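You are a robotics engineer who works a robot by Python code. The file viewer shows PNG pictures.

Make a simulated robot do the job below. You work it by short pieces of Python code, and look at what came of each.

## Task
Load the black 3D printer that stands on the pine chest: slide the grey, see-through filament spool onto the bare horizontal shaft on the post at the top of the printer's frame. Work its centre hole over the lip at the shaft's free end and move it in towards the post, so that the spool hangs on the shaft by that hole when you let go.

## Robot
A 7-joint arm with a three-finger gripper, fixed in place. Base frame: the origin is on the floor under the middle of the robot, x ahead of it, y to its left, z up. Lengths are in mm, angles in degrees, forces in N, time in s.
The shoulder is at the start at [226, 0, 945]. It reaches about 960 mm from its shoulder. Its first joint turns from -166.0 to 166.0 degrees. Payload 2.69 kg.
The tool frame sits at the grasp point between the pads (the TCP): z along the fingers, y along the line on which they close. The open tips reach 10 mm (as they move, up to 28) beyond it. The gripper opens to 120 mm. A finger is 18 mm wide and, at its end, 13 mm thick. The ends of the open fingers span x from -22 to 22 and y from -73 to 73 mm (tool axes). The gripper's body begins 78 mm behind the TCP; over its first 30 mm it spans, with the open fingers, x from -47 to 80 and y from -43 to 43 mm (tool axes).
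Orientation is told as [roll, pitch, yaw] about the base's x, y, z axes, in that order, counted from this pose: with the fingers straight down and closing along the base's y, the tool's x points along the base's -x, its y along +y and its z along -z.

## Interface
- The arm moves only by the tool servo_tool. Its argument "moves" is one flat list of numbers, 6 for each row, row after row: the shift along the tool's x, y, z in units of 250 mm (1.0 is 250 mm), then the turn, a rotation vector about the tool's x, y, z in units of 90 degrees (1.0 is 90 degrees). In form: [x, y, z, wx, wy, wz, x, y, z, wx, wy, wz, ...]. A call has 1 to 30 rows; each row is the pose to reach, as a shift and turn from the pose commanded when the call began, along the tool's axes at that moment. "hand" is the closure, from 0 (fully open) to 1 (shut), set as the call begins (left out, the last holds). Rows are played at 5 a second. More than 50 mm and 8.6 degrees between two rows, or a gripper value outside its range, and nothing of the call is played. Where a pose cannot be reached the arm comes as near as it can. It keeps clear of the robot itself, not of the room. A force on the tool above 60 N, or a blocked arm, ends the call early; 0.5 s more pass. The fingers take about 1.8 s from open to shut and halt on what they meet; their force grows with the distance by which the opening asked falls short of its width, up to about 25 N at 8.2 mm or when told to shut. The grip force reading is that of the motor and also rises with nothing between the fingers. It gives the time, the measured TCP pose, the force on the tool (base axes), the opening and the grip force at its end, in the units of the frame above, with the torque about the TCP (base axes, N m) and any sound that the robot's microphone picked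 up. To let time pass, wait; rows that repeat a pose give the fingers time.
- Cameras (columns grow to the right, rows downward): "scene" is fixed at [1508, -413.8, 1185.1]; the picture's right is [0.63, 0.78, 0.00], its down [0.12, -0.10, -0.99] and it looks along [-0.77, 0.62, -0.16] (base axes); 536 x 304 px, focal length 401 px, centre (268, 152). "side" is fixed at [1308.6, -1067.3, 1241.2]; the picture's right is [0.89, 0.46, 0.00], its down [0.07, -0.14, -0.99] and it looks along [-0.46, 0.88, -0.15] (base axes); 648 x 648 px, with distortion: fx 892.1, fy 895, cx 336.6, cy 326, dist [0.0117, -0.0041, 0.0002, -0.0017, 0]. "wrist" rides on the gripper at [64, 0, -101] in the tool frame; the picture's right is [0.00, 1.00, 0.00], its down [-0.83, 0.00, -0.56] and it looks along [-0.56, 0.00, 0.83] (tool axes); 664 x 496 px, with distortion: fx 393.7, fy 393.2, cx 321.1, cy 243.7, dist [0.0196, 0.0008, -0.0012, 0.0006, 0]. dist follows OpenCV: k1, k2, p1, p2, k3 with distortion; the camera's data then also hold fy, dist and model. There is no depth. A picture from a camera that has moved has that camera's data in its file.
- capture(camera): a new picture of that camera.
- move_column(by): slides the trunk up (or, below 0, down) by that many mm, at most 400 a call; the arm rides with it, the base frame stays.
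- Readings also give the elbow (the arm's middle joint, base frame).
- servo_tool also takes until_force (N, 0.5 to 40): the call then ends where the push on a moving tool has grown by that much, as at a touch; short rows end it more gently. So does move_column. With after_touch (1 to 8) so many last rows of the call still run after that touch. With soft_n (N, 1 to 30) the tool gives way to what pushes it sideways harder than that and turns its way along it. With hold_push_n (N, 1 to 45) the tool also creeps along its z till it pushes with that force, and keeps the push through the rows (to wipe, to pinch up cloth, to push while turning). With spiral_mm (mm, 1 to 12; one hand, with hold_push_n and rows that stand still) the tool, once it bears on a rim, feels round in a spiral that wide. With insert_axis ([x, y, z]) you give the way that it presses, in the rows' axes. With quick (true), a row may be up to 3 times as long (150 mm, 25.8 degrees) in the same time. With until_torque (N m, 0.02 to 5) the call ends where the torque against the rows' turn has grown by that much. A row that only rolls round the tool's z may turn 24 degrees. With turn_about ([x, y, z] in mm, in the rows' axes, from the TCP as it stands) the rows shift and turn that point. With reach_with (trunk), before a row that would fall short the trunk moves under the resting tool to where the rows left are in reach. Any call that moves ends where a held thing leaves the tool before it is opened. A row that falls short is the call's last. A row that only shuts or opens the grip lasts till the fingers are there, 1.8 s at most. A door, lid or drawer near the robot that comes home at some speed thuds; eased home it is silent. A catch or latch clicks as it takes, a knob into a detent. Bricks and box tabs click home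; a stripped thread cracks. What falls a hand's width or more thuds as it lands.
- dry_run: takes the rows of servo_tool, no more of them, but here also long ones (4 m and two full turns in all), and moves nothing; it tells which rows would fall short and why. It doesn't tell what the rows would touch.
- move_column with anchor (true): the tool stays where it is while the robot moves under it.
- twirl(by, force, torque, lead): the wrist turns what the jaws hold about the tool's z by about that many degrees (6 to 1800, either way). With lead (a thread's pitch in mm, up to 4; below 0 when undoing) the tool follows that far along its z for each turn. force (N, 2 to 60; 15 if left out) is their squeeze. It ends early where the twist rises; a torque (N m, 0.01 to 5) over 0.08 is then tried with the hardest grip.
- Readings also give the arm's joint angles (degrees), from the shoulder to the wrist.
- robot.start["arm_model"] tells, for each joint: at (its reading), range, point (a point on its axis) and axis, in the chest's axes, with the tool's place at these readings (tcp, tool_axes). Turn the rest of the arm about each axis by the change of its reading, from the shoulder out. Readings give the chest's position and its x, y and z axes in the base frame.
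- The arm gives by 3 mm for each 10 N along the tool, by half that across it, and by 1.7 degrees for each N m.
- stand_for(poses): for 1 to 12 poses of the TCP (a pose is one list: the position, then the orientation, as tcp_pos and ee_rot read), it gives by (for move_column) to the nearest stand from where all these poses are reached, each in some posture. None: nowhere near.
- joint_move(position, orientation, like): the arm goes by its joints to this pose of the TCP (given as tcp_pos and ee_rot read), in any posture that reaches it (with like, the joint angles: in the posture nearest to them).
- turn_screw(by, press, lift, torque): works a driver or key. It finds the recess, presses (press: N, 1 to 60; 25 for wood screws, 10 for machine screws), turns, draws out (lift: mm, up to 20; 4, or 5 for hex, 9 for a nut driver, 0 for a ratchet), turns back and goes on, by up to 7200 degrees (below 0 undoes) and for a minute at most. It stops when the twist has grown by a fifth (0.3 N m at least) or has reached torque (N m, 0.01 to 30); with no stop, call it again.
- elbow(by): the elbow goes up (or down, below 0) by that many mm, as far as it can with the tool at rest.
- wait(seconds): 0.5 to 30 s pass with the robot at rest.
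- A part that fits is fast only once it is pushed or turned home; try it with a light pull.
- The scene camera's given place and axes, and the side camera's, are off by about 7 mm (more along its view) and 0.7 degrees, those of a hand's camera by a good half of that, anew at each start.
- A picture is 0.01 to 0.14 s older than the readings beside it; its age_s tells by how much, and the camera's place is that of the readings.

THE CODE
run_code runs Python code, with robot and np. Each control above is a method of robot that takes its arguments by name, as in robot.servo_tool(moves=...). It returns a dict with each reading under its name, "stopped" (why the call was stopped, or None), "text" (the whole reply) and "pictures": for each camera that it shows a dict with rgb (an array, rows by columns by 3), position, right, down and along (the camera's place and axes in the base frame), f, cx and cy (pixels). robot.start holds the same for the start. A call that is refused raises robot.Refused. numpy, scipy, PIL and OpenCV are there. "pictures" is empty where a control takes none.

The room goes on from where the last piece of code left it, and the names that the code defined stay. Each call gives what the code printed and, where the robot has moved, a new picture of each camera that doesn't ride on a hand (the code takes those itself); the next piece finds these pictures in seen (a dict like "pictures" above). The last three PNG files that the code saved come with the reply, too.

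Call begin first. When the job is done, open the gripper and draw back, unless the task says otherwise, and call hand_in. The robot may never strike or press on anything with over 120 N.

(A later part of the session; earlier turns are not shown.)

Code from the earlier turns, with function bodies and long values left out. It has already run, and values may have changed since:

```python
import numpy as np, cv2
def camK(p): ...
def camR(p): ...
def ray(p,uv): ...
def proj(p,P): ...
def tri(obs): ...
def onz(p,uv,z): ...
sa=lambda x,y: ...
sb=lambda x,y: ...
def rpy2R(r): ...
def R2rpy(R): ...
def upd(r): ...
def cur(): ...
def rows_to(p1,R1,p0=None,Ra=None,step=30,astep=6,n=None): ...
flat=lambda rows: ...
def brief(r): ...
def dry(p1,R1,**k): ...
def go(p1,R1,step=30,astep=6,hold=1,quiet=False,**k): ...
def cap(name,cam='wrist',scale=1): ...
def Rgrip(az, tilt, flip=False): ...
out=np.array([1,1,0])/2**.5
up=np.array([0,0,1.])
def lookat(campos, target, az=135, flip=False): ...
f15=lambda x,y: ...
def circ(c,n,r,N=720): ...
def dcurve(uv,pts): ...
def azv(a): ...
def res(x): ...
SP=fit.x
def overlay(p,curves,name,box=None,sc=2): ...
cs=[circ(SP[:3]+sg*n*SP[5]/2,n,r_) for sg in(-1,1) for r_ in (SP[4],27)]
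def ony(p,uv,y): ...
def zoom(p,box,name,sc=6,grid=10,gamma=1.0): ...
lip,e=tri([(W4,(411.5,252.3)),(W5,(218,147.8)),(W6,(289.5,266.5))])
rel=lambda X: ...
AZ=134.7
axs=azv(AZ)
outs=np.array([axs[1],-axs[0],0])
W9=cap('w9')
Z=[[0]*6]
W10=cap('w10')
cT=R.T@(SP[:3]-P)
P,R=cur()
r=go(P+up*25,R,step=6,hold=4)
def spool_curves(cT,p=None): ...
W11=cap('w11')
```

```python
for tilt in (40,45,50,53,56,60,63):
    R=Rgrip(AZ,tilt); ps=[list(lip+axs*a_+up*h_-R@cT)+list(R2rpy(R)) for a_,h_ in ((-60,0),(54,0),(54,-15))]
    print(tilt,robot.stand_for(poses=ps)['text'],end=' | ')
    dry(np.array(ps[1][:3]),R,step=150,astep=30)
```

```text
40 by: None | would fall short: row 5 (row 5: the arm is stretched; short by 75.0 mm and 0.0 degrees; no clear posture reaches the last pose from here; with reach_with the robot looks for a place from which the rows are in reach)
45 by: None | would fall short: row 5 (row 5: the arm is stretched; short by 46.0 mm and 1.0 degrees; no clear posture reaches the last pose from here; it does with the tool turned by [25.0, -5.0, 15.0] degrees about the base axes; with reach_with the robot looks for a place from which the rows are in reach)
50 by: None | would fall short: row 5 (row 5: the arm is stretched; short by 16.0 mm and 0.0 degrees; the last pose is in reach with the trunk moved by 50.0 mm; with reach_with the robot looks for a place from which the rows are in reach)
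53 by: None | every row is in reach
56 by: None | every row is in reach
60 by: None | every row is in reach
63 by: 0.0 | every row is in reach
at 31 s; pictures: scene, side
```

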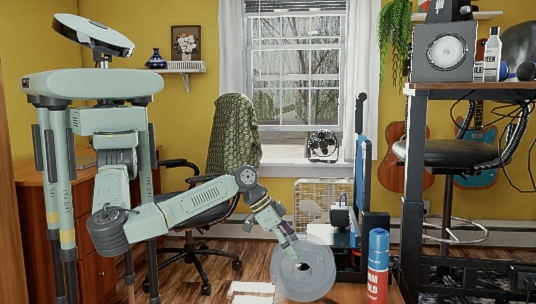

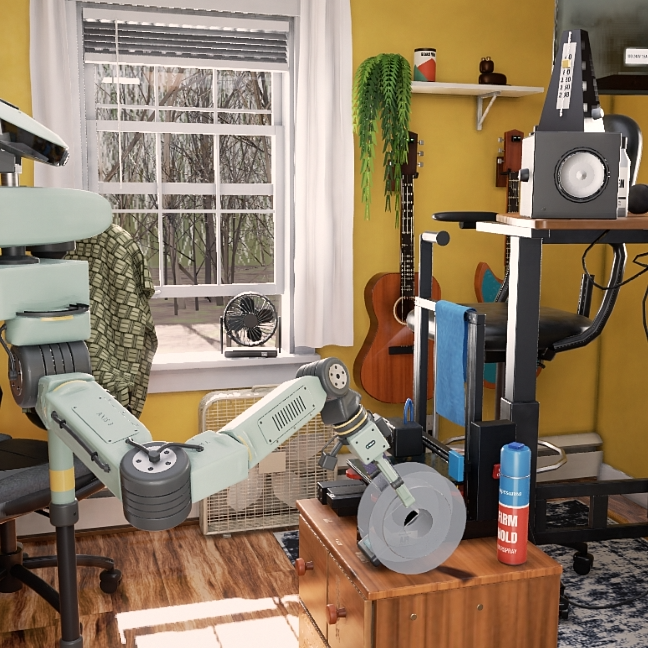

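```python
P,R=cur(); c=P+R@cT
Rt=Rgrip(135.3,60)
d=dry(c-Rt@cT,Rt)
if 'every row' in d['text']:
    r=go(c-Rt@cT,Rt,step=6,astep=2.5,hold=4)
    W12=cap('w12');
    r=upd(robot.wait(seconds=3));brief(r)
    W13=cap('w13');overlay(W12,spool_curves(cT),'w12',(150,0,500,400),2);overlay(W13,spool_curves(cT),'w13',(150,0,500,400),2)
```

```text
every row is in reach
time_s: 34.6
tcp_pos: [701.4, 291.1, 714.0]
ee_rot: [-0.1, -60.1, 45.3]
ft_force: [0.2, 0.0, -8.4]
mean force: [-0.22, -0.04, -7.32]
ft_torque: [-0.3, 0.28, 0.0]
gripper_width: 57.9
grasp_force: 23.6
joint angles: [46.0, 56.8, -94.4, 128.2, -154.6, 56.9, -140.5]
elbow: [459.5, -193.3, 742.0]
joints allow a turn about the tool's z of: [360.0, -70.0]
trunk travel left (down, up): [-522.0, 91.0]
chest position: [125.2, -0.5, 944.5]
chest axes: [[1.0, 0.0, -0.0006], [0.0, 1.0, -0.0002], [0.0006, 0.0002, 1.0]]
{'stopped': None, 'time_s': 37.6, 'tcp_pos': [701.4, 291.1, 713.9], 'ee_rot': [-0.1, -60.1, 45.2], 'ft_force': [0.2, 0.8, -8.0], 'ft_torque': [-0.3, 0.29, 0.0], 'gripper_width': 57.9, 'grasp_force': 24.7, 'joint angles': [46.0, 56.8, -94.4, 128.2, -154.6, 56.9, -140.5], 'elbow': [459.5, -193.3, 742.0], 'trunk travel left (down, up)': [-522.0, 91.0]}
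at 38 s; pictures: scene, side, w12.png, w13.png
```

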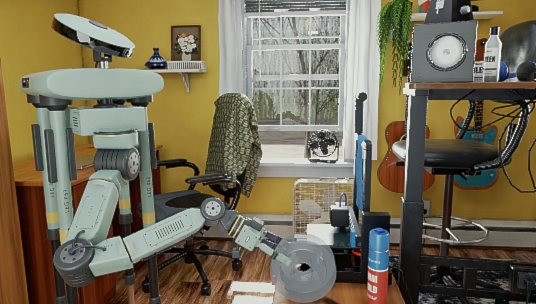

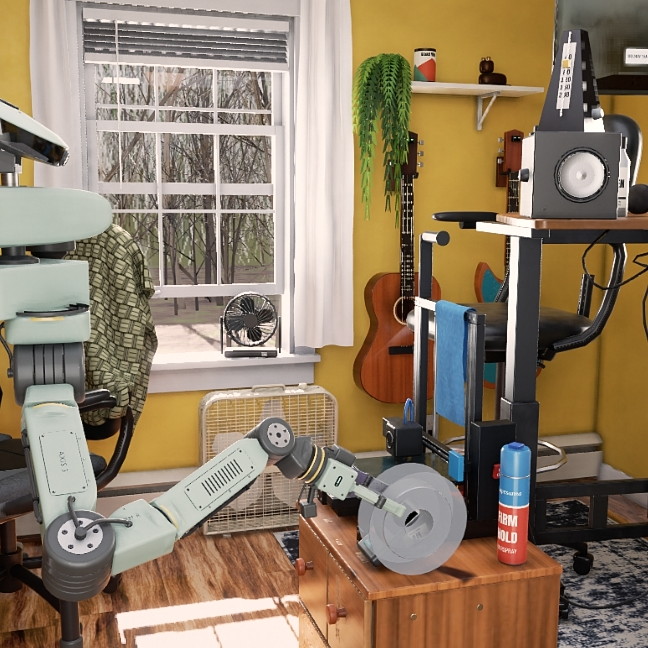

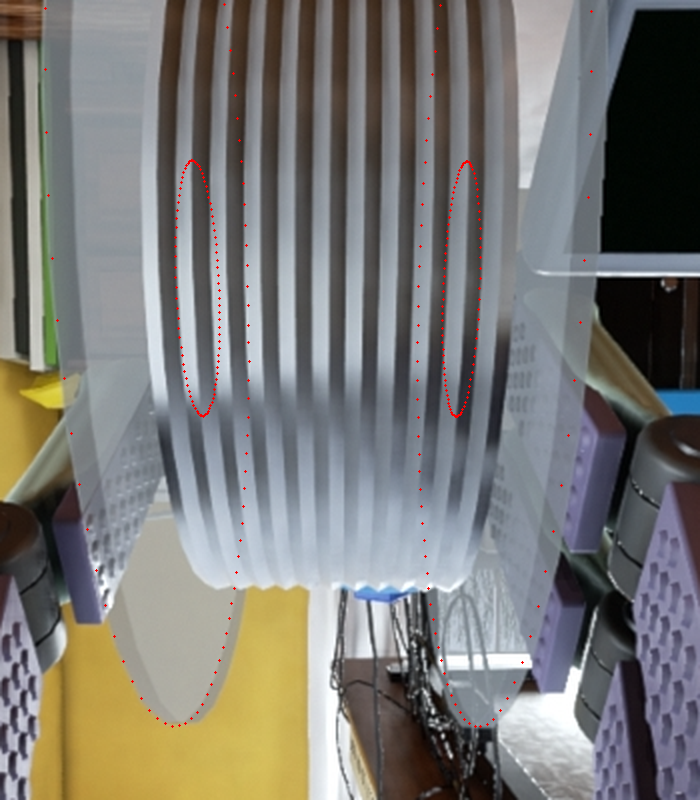

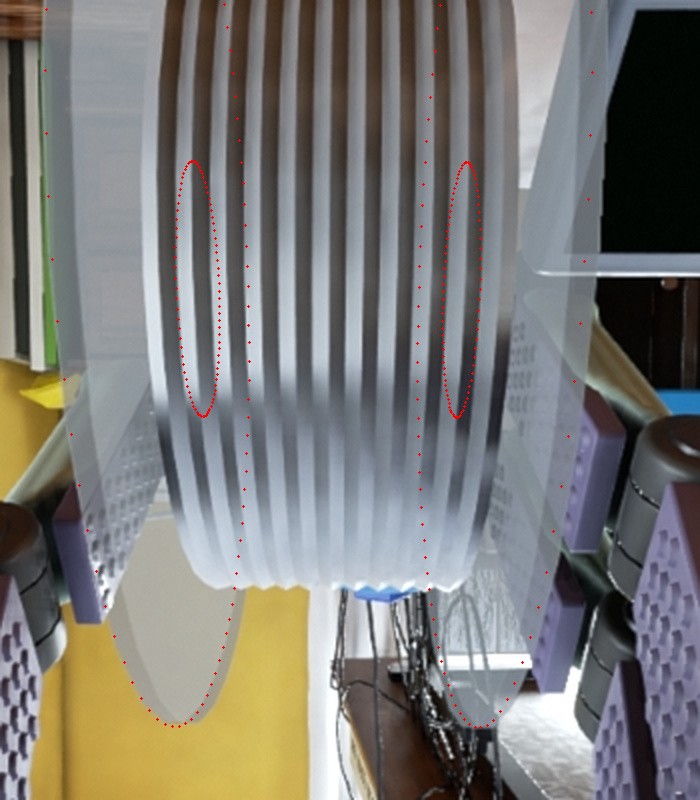

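```python
def smooth(p1,R1,n,hold=2,quiet=False,**k):
    p0,Ra=cur(); full=np.array(rows_to(p1,R1,n=1)[0])
    u=np.arange(1,n+1)/n; sfr=0.5-0.5*np.cos(np.pi*u)
    rows=[list(full*f) for f in sfr]; rows+=[rows[-1]]*hold
    d=robot.dry_run(moves=flat(rows))
    if 'every row' not in d['text']: print(d['text']); return None
    r=upd(robot.servo_tool(moves=flat(rows),**k))
    if quiet: brief(r)
    else: print(r['text'])
    return r
P,R=cur(); c=P+R@cT
R1=Rgrip(135,40); c1=c+up*200-out*10
r=smooth(c1-R1@cT,R1,16,quiet=True)
R2=Rgrip(135,48); c2=lip-axs*230-outs*190+up*5
r=smooth(c2-R2@cT,R2,20)
W14=cap('w14');overlay(W14,spool_curves(cT),'w14',None,2)
```

```text
{'stopped': None, 'time_s': 41.3, 'tcp_pos': [703.8, 297.2, 933.8], 'ee_rot': [-0.2, -40.5, 45.4], 'ft_force': [0.0, -0.5, -7.4], 'ft_torque': [-0.24, 0.2, 0.03], 'gripper_width': 57.9, 'grasp_force': 24.2, 'joint angles': [26.1, 87.6, -61.4, 114.7, -107.2, 86.3, -140.7], 'elbow': [563.0, -129.9, 943.9], 'trunk travel left (down, up)': [-522.0, 91.0]}
time_s: 45.8
tcp_pos: [638.8, 367.6, 1200.4]
ee_rot: [0.3, -47.5, 44.6]
ft_force: [-0.5, 0.1, -6.8]
mean force: [-0.01, -0.03, -7.27]
ft_torque: [-0.22, 0.26, -0.02]
gripper_width: 57.9
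grasp_force: 23.8
joint angles: [8.8, 114.7, -46.2, 89.4, -96.6, 96.8, -138.7]
elbow: [541.6, -25.9, 1120.6]
joints allow a turn about the tool's z of: [310.0, -30.0]
trunk travel left (down, up): [-522.0, 91.0]
chest position: [126.7, -1.6, 944.5]
chest axes: [[1.0, 0.0, -0.0006], [0.0, 1.0, -0.0003], [0.0006, 0.0003, 1.0]]
at 46 s; pictures: scene, side, w14.png
```

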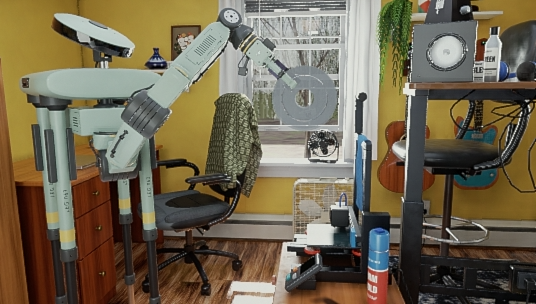

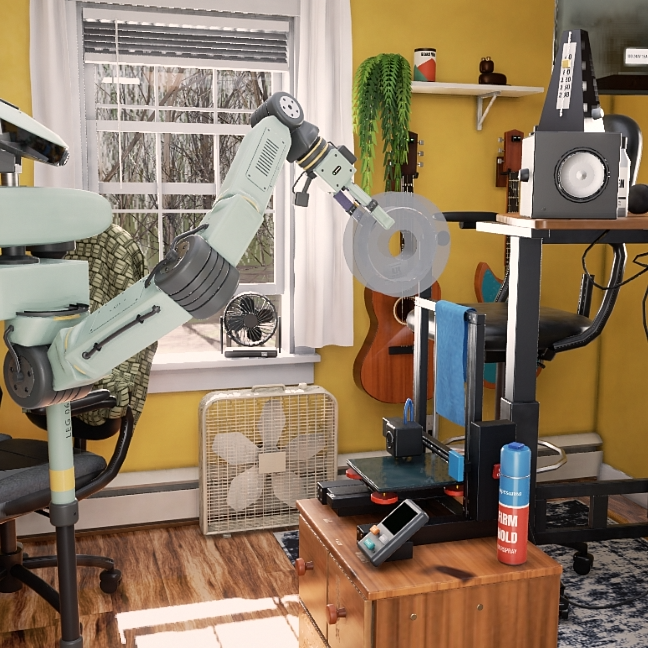

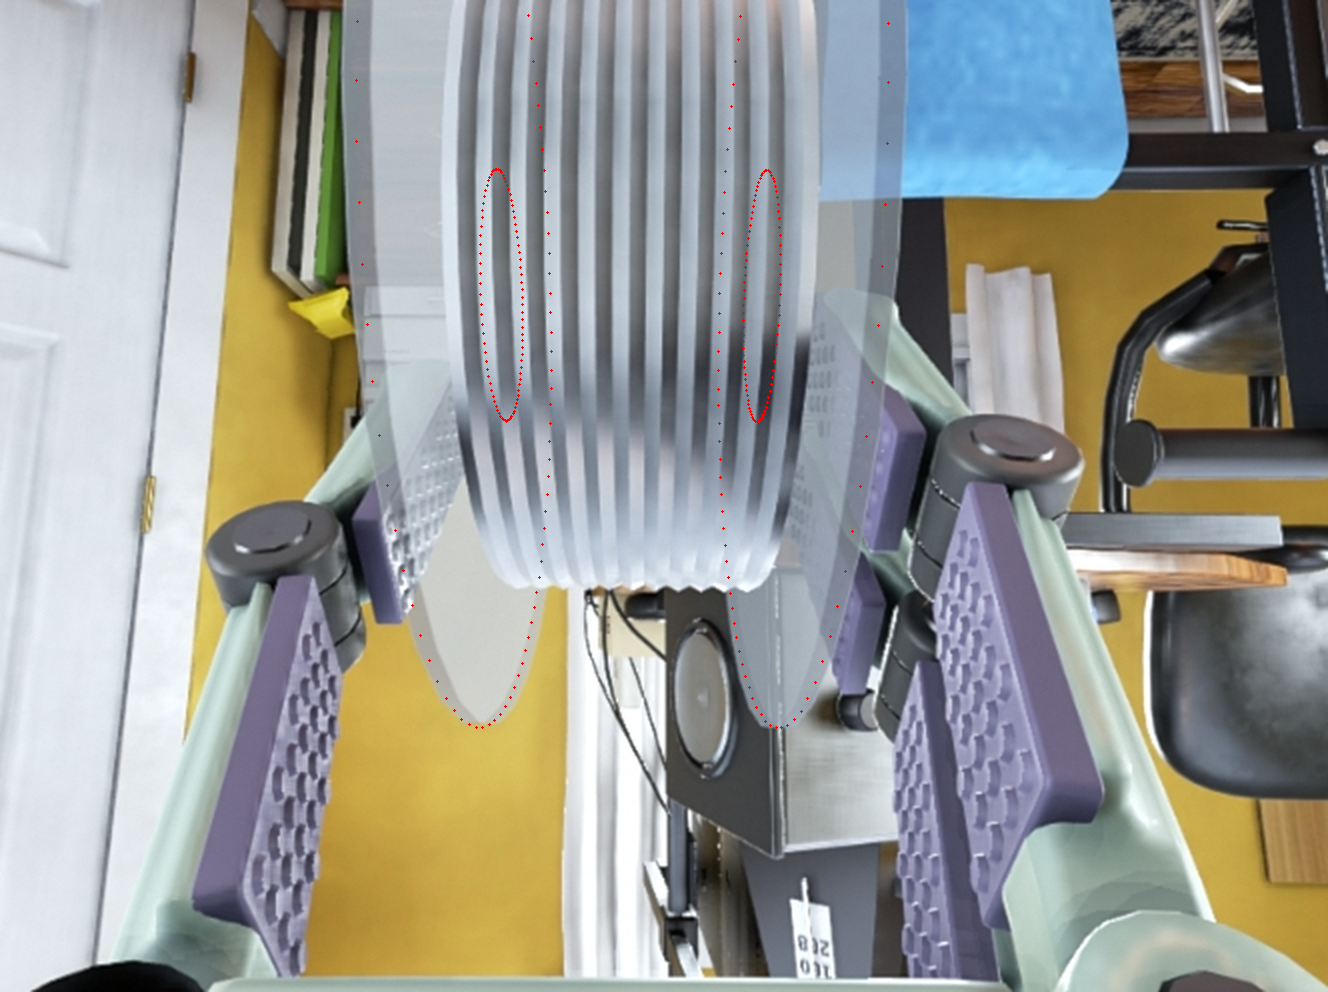

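```python
RH=Rgrip(AZ,59)
c3=lip-axs*75-outs*50+up*3
r=smooth(c3-RH@cT,RH,14,quiet=True)
c4=lip-axs*70
r=smooth(c4-RH@cT,RH,8,hold=4,until_force=6)
def shaft_curves(): return [circ(lip,axs,16),circ(lip+axs*40,axs,12),circ(lip+axs*83.5,axs,12)]
def look(tag):
    W=cap('w_'+tag);overlay(W,spool_curves(cT)+shaft_curves(),'w_'+tag,(150,0,664,400),2)
    S=robot.capture(camera='side')['pictures']['side'];zoom(S,(340,160,520,330),'s_'+tag,sc=5,grid=20)
    C=robot.capture(camera='scene')['pictures']['scene'];zoom(C,(315,55,425,145),'c_'+tag,sc=9,grid=10)
    P,R=cur();c=P+R@cT;print('spool centre rel lip (ax,out,up)',np.array([(c-lip)@v for v in (axs,outs,up)]))
    return W,S,C
L1=look('1')
```

```text
{'stopped': None, 'time_s': 49.1, 'tcp_pos': [626.7, 568.8, 1188.7], 'ee_rot': [-0.3, -58.9, 44.9], 'ft_force': [0.0, -0.8, -7.1], 'ft_torque': [-0.27, 0.28, 0.01], 'gripper_width': 57.9, 'grasp_force': 24.3, 'joint angles': [-19.1, 113.4, -59.8, 73.5, -120.3, 85.7, -134.1], 'elbow': [522.7, 135.4, 1102.9], 'trunk travel left (down, up)': [-522.0, 91.0]}
time_s: 52.3
tcp_pos: [654.5, 609.1, 1186.4]
ee_rot: [-0.1, -59.1, 44.6]
ft_force: [-0.3, -0.1, -8.0]
mean force: [0.04, 0.11, -7.28]
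ft_torque: [-0.3, 0.33, 0.0]
gripper_width: 57.9
grasp_force: 24.6
joint angles: [-25.7, 113.9, -63.7, 60.8, -121.6, 80.2, -139.1]
elbow: [500.2, 169.1, 1102.6]
joints allow a turn about the tool's z of: [330.0, -30.0]
trunk travel left (down, up): [-522.0, 91.0]
chest position: [126.0, 1.3, 943.6]
chest axes: [[1.0, 0.0, -0.0006], [0.0, 1.0, -0.0005], [0.0006, 0.0005, 1.0]]
spool centre rel lip (ax,out,up) [-69.9  -0.8   0.7]
at 52 s; pictures: scene, side, w_1.png, s_1.png, c_1.png
```

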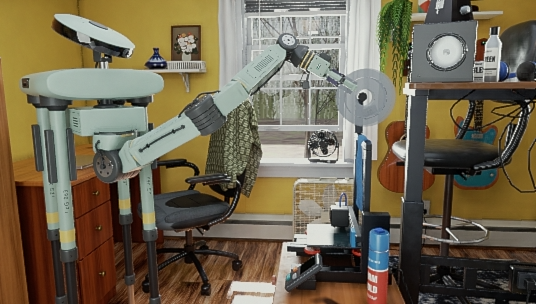

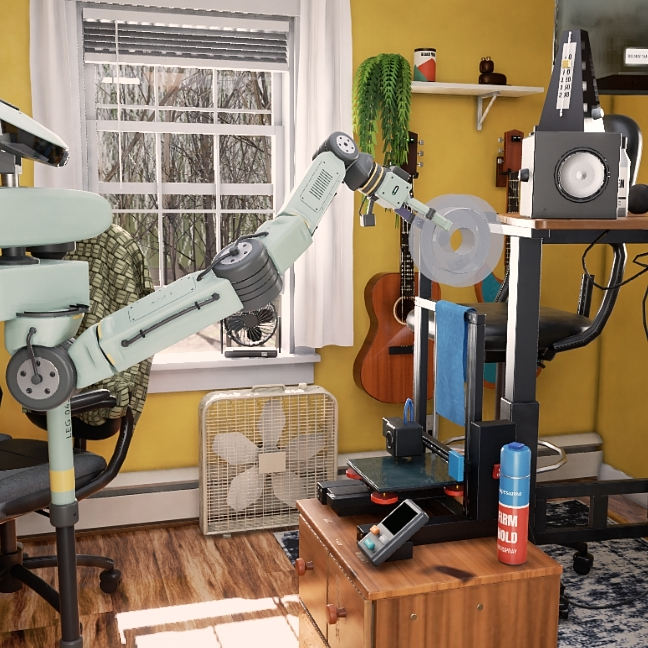

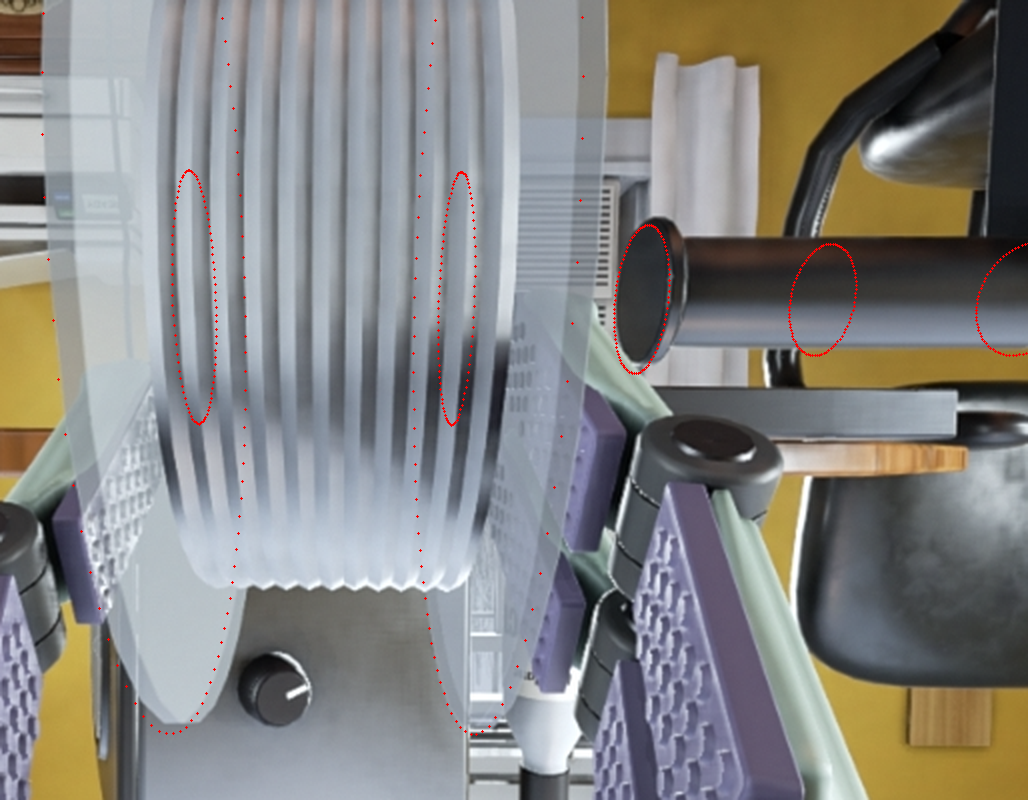

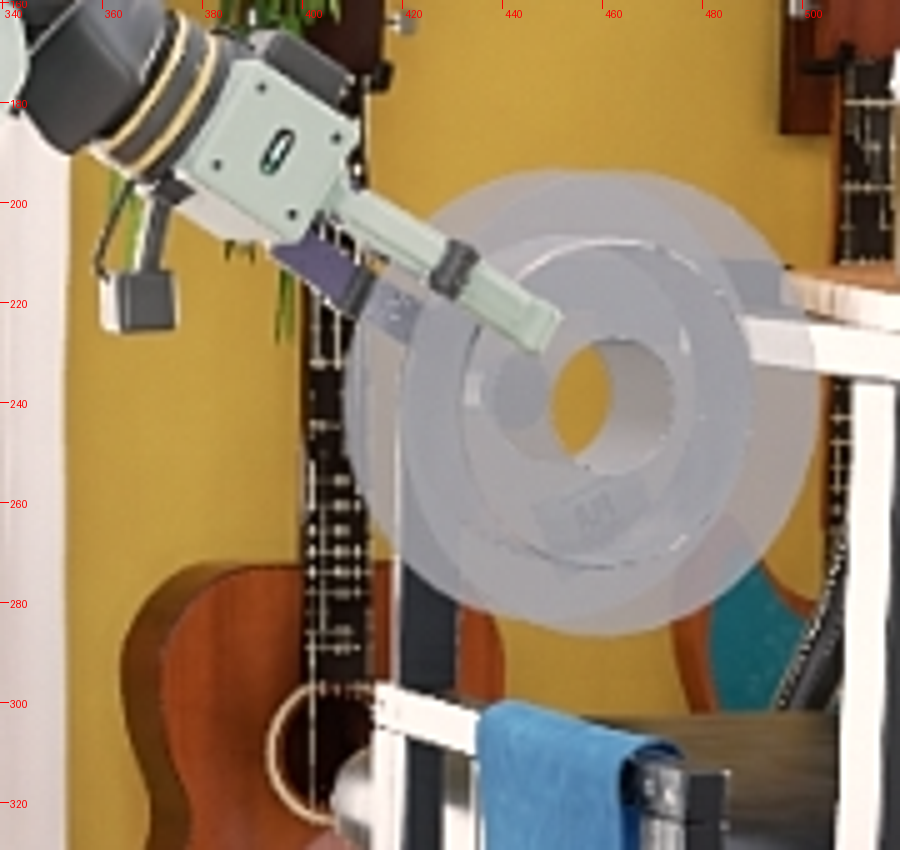

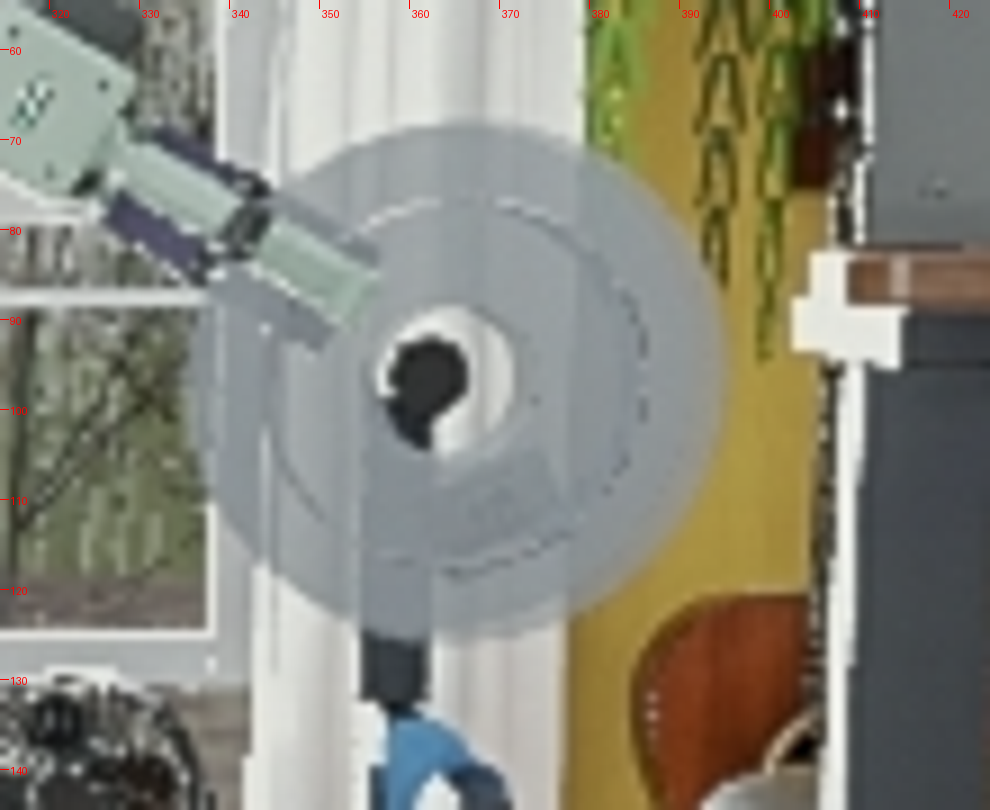

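```python
P,R=cur();c=P+R@cT
for nme,cam in (('scene',L1[2]),('side',L1[1])):
    print(nme,'near,far face minus lip',proj(cam,[c-R[:,1]*29,c+R[:,1]*29])-proj(cam,lip))
c5=lip-axs*42
r=smooth(c5-RH@cT,RH,6,hold=4,until_force=5)
L2=look('2')
P,R=cur();c=P+R@cT
for nme,cam in (('scene',L2[2]),('side',L2[1])):
    print(nme,'near,far face minus lip',proj(cam,[c-R[:,1]*29,c+R[:,1]*29])-proj(cam,lip))
```

```text
scene near,far face minus lip [[3.6 0.6]
 [1.3 0.1]]
side near,far face minus lip [[20.2  2. ]
 [ 7.9  0.6]]
time_s: 54.6
tcp_pos: [635.2, 631.0, 1186.1]
ee_rot: [-0.1, -59.1, 44.6]
ft_force: [-0.1, -0.1, -6.8]
mean force: [-0.12, -0.25, -7.49]
ft_torque: [-0.27, 0.27, 0.02]
gripper_width: 57.9
grasp_force: 24.6
joint angles: [-29.6, 114.8, -65.5, 58.1, -122.3, 80.1, -138.0]
elbow: [488.0, 187.2, 1107.2]
joints allow a turn about the tool's z of: [320.0, -30.0]
trunk travel left (down, up): [-522.0, 91.0]
chest position: [125.9, 1.4, 943.6]
chest axes: [[1.0, 0.0, -0.0005], [0.0, 1.0, -0.0006], [0.0005, 0.0006, 1.0]]
spool centre rel lip (ax,out,up) [-40.7   0.9   0.4]
scene near,far face minus lip [[ 3.   0.4]
 [ 0.7 -0. ]]
side near,far face minus lip [[14.7  1.4]
 [ 2.8  0.1]]
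at 55 s; pictures: scene, side, w_2.png, s_2.png, c_2.png
```

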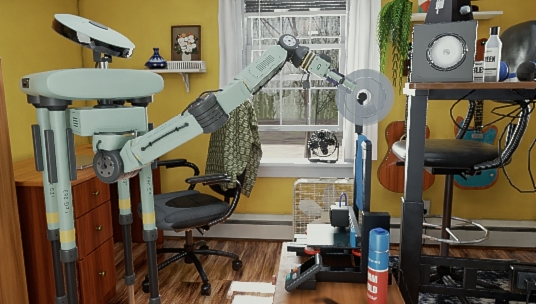

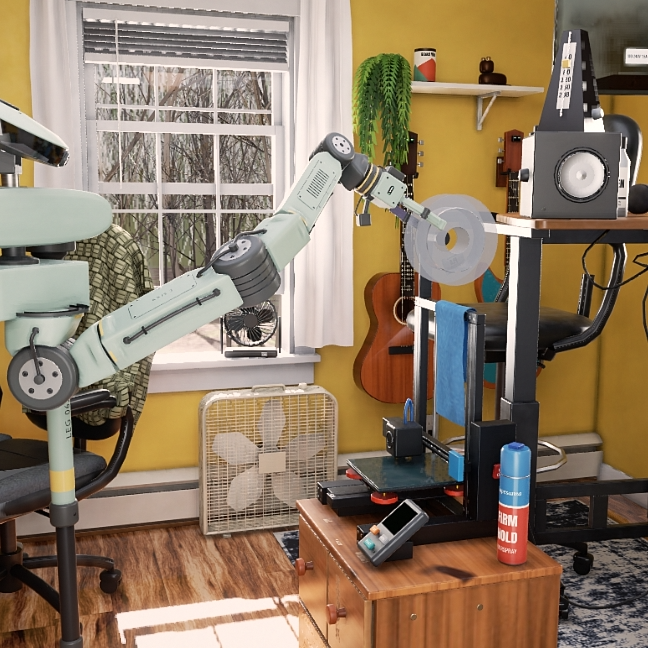

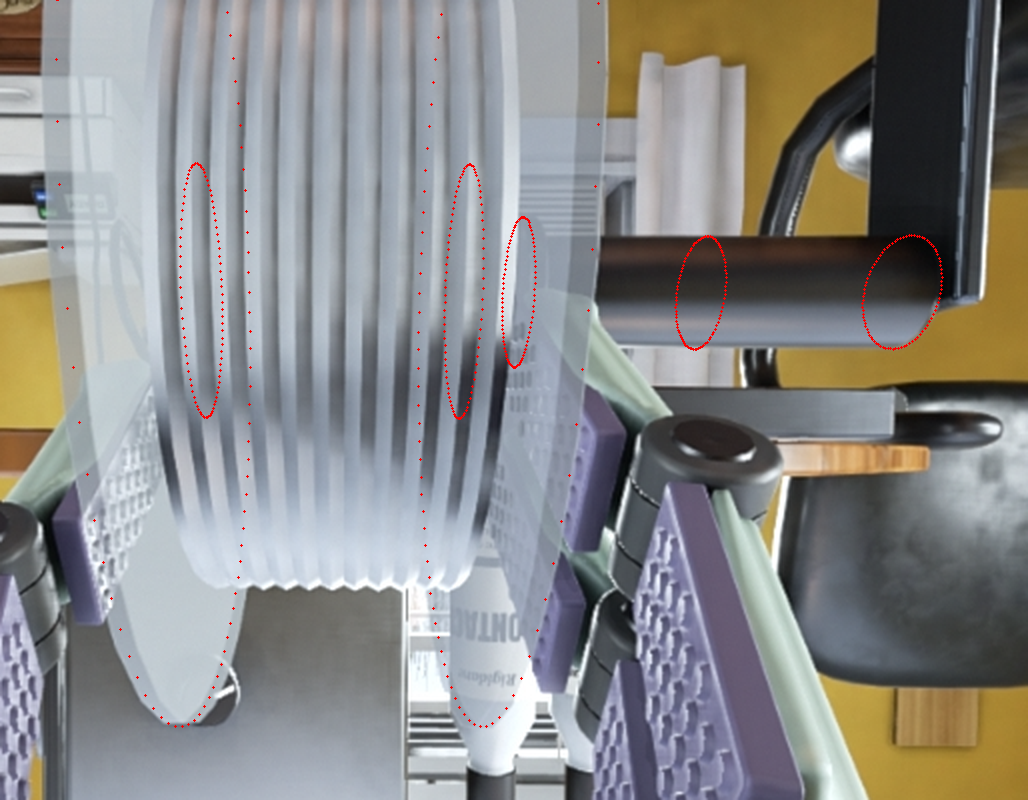

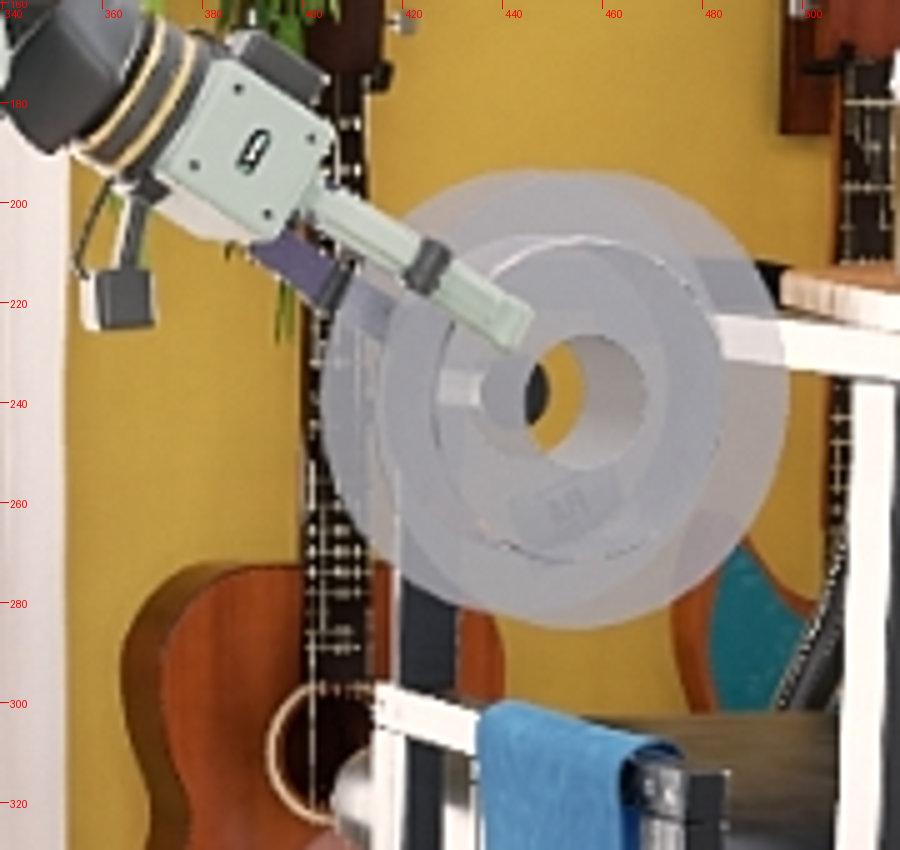

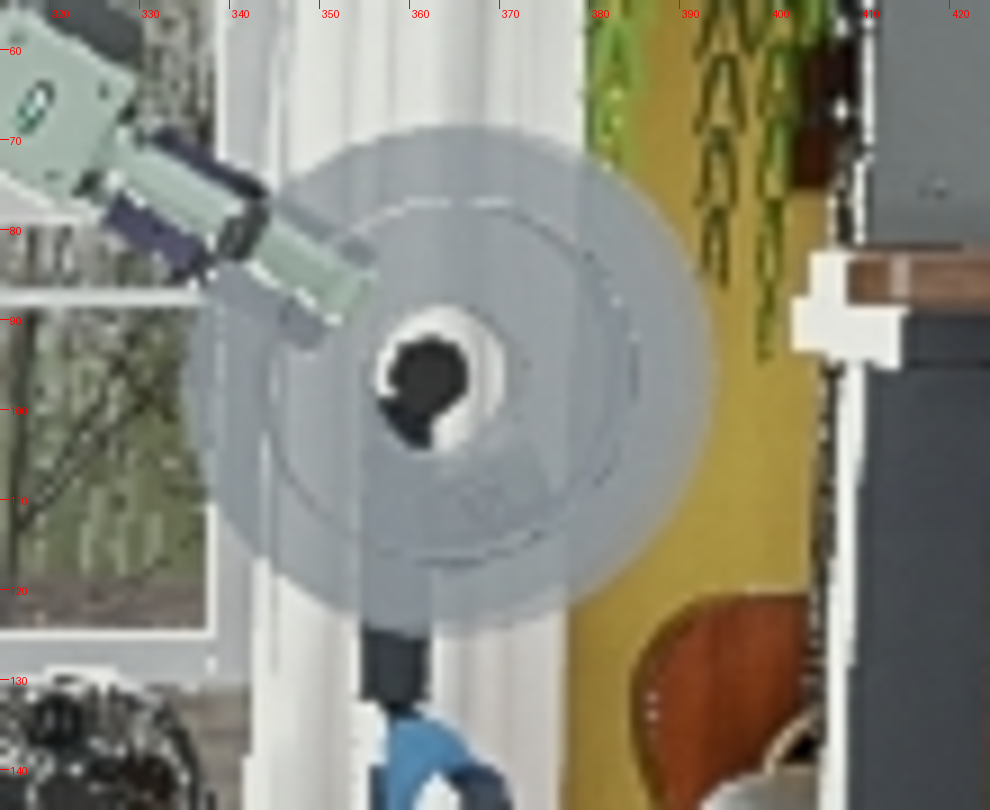

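```python
c6=lip+axs*10
r=smooth(c6-RH@cT,RH,10,hold=3,until_force=4)
if r['stopped'] is None:
    c7=lip+axs*46
    r=smooth(c7-RH@cT,RH,8,hold=4,until_force=4)
L3=look('3')
```

```text
time_s: 57.8
tcp_pos: [598.0, 666.1, 1185.6]
ee_rot: [0.4, -59.4, 45.0]
ft_force: [-0.1, 0.2, -7.3]
mean force: [0.04, -0.28, -7.62]
ft_torque: [-0.32, 0.3, 0.01]
gripper_width: 57.9
grasp_force: 24.0
joint angles: [-36.6, 115.9, -68.7, 53.4, -123.5, 79.7, -136.3]
elbow: [462.7, 218.3, 1110.8]
joints allow a turn about the tool's z of: [320.0, -30.0]
trunk travel left (down, up): [-522.0, 91.0]
chest position: [126.0, 1.4, 943.6]
chest axes: [[1.0, 0.0, -0.0006], [0.0, 1.0, -0.0006], [0.0006, 0.0006, 1.0]]
time_s: 60.6
tcp_pos: [574.6, 690.8, 1185.2]
ee_rot: [0.5, -58.6, 44.3]
ft_force: [0.7, -0.3, -6.8]
mean force: [0.05, 0.06, -7.31]
ft_torque: [-0.3, 0.28, 0.0]
gripper_width: 57.9
grasp_force: 23.9
joint angles: [-43.7, 117.0, -71.4, 46.1, -124.4, 79.6, -136.6]
elbow: [434.1, 239.9, 1116.3]
joints allow a turn about the tool's z of: [320.0, -30.0]
trunk travel left (down, up): [-522.0, 91.0]
chest position: [125.9, 1.4, 943.6]
chest axes: [[1.0, 0.0, -0.0005], [0.0, 1.0, -0.0006], [0.0005, 0.0006, 1.0]]
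spool centre rel lip (ax,out,up) [44.8 -0.4 -1. ]
at 61 s; pictures: scene, side, w_3.png, s_3.png, c_3.png
```

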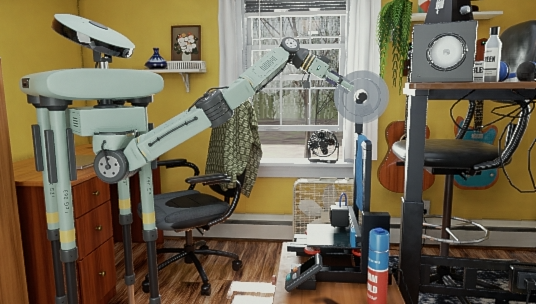

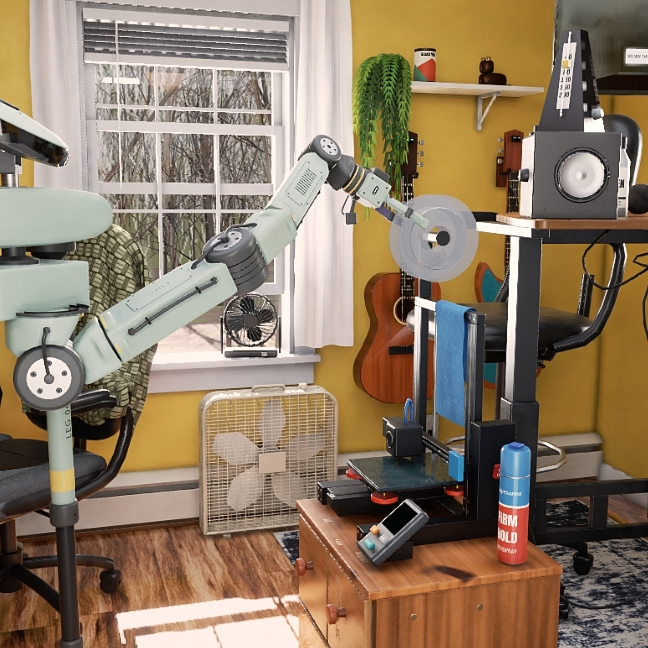

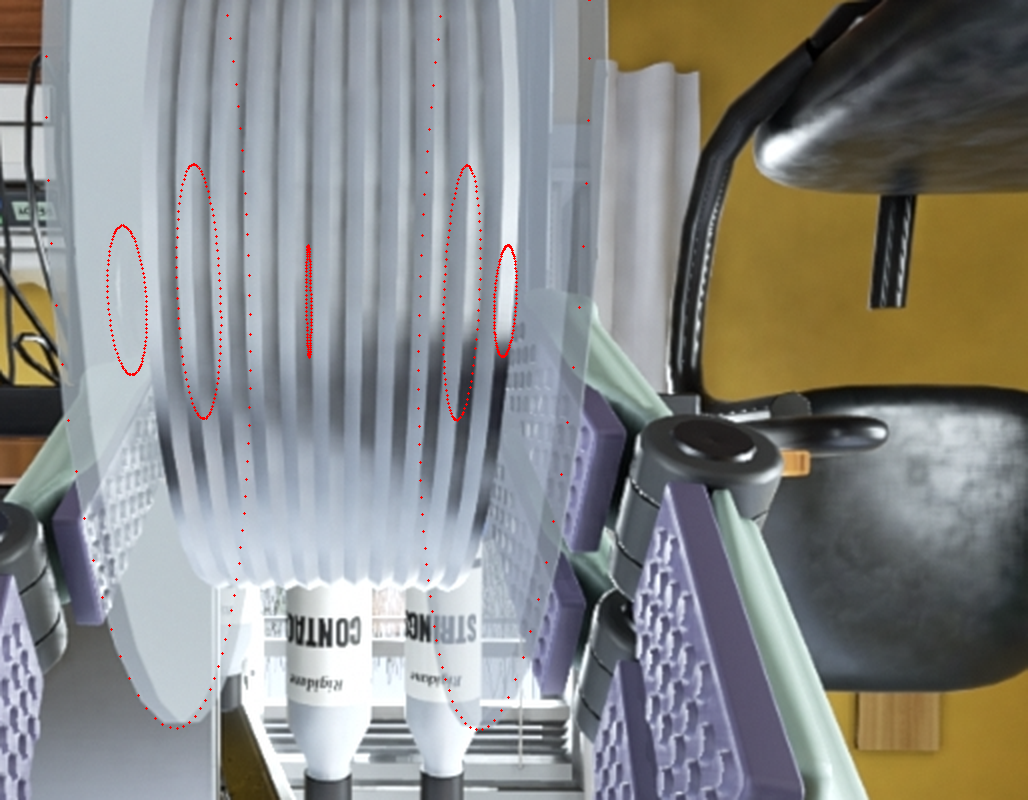

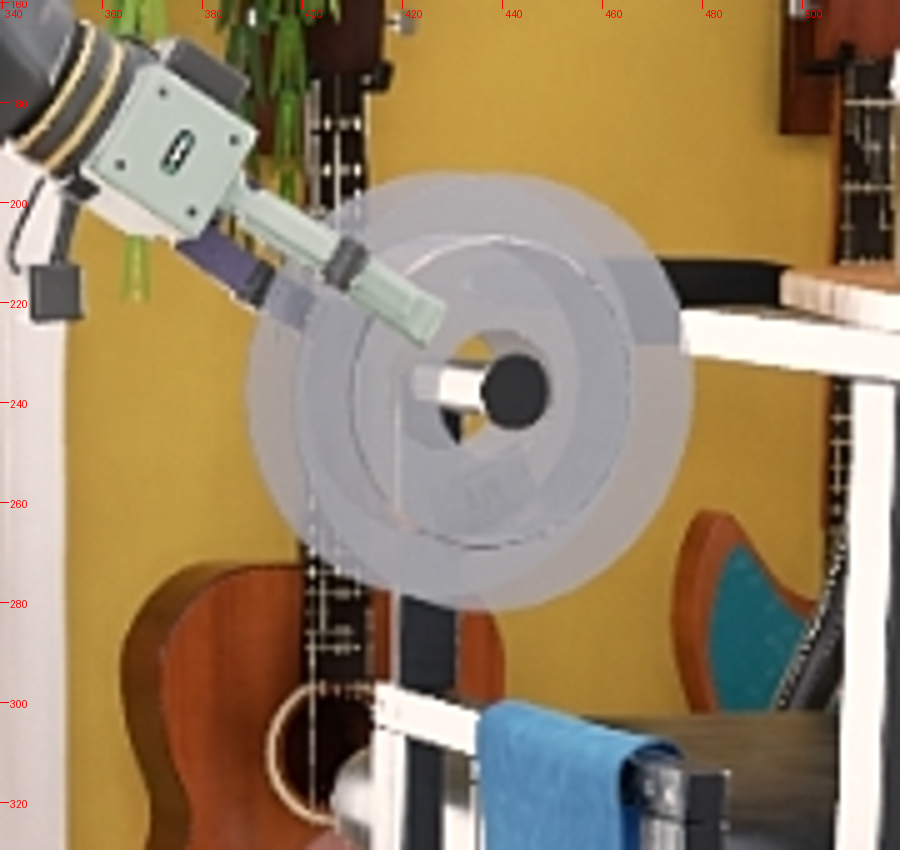

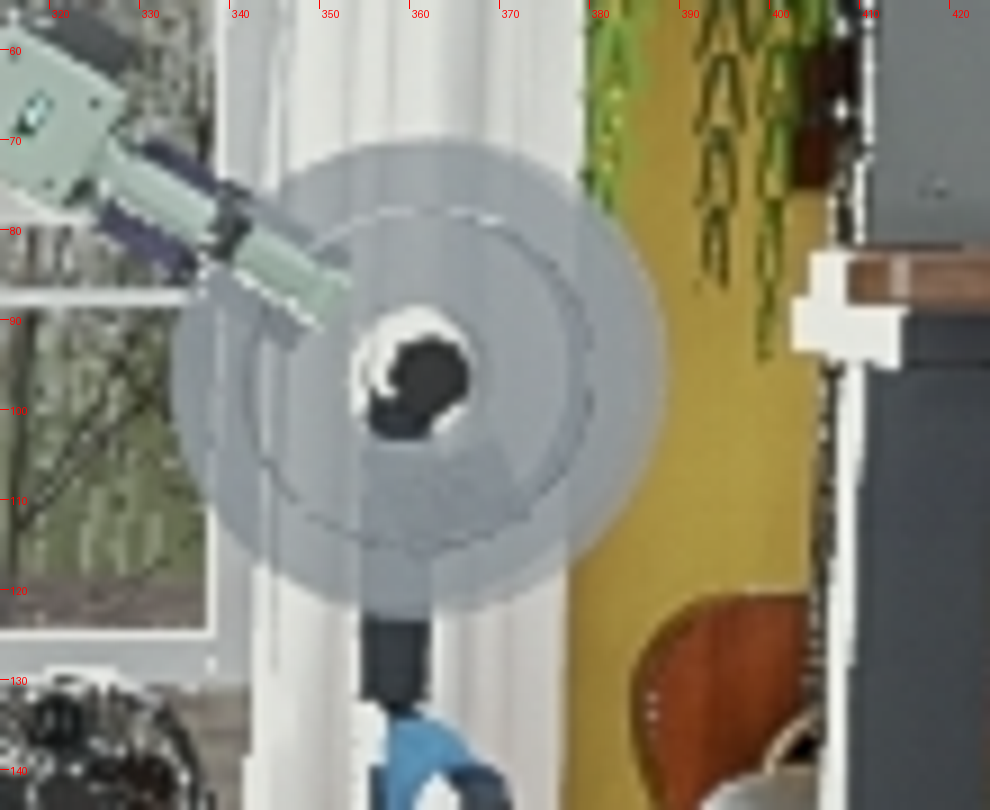

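```python
def crel():
    P,R=cur();c=P+R@cT;return np.array([(c-lip)@v for v in (axs,outs,up)])
def shift(dw,n,hold=3,**k):
    P,R=cur(); d=R.T@np.array(dw,float)/250
    rows=[list(d*(i+1)/n)+[0,0,0] for i in range(n)]; rows+=[rows[-1]]*hold
    r=upd(robot.servo_tool(moves=flat(rows),**k)); print(r['stopped'],'F',r.get('mean force',r['ft_force']),'T',r['ft_torque'],'rel',crel(),r['ee_rot'],r['gripper_width']); return r
r=shift(axs*4-up*8,5,until_force=4)
r=shift(-up*9,9,until_force=4)
r=upd(robot.wait(seconds=0.6));print(r['text'])
```

```text
None F [-0.1, 0.02, -7.71] T [-0.29, 0.26, -0.01] rel [49.4 -0.6 -7.5] [-0.3, -58.9, 44.9] 57.9
stopped in row 10: the force on the tool changed by as much as was asked; the commanded pose now lies on the row's line, as far along as the tool got F [-0.1, 0.7, -4.7] T [-0.22, 0.17, 0.02] rel [ 49.9  -2.  -14.2] [-0.4, -59.4, 44.9] 57.9
time_s: 65.5
tcp_pos: [569.2, 693.3, 1171.2]
ee_rot: [-0.5, -59.4, 44.9]
ft_force: [-0.1, 0.2, -5.8]
mean force: [0.1, 0.46, -4.95]
ft_torque: [-0.2, 0.18, 0.02]
gripper_width: 57.9
grasp_force: 23.9
joint angles: [-42.6, 115.2, -70.7, 49.8, -126.7, 80.1, -134.5]
elbow: [440.4, 243.2, 1105.9]
trunk travel left (down, up): [-519.0, 94.0]
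chest position: [125.6, 0.8, 941.3]
chest axes: [[1.0, 0.0, -0.0004], [0.0, 1.0, -0.0005], [0.0004, 0.0005, 1.0]]
at 66 s; pictures: scene, side
```

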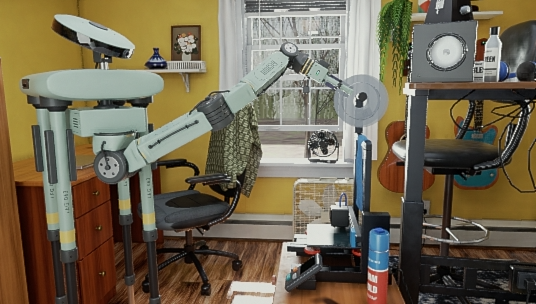

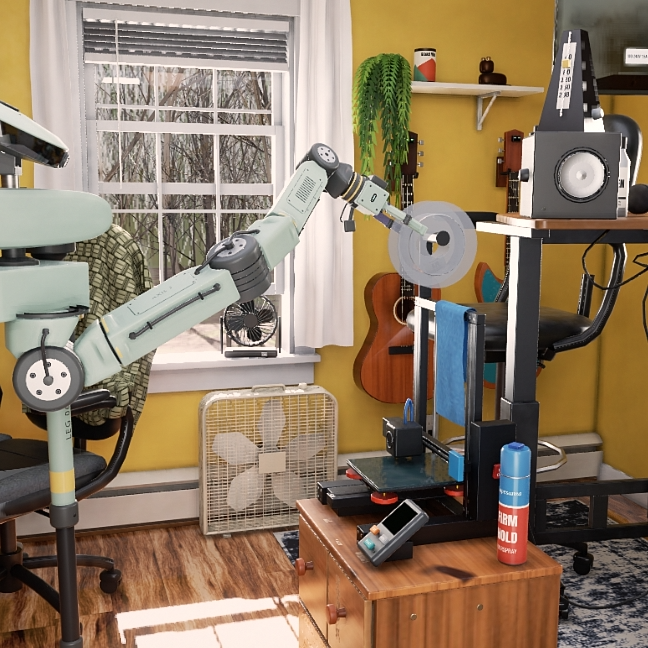

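```python
for i in range(3):
    r=shift(-up*1.0+outs*0.4,2,hold=3)
    if r.get('mean force',r['ft_force'])[2]>-1.8: break
L4=look('4')
```

```text
None F [-0.09, -0.4, -4.21] T [-0.2, 0.18, -0.02] rel [ 49.9  -2.  -14.3] [-0.4, -59.4, 44.9] 57.9
None F [-0.21, -0.21, -1.12] T [-0.05, 0.04, 0.0] rel [ 50.1  -1.9 -14.3] [-0.4, -59.7, 45.0] 57.9
spool centre rel lip (ax,out,up) [ 50.1  -1.9 -14.3]
at 68 s; pictures: scene, side, w_4.png, s_4.png, c_4.png
```

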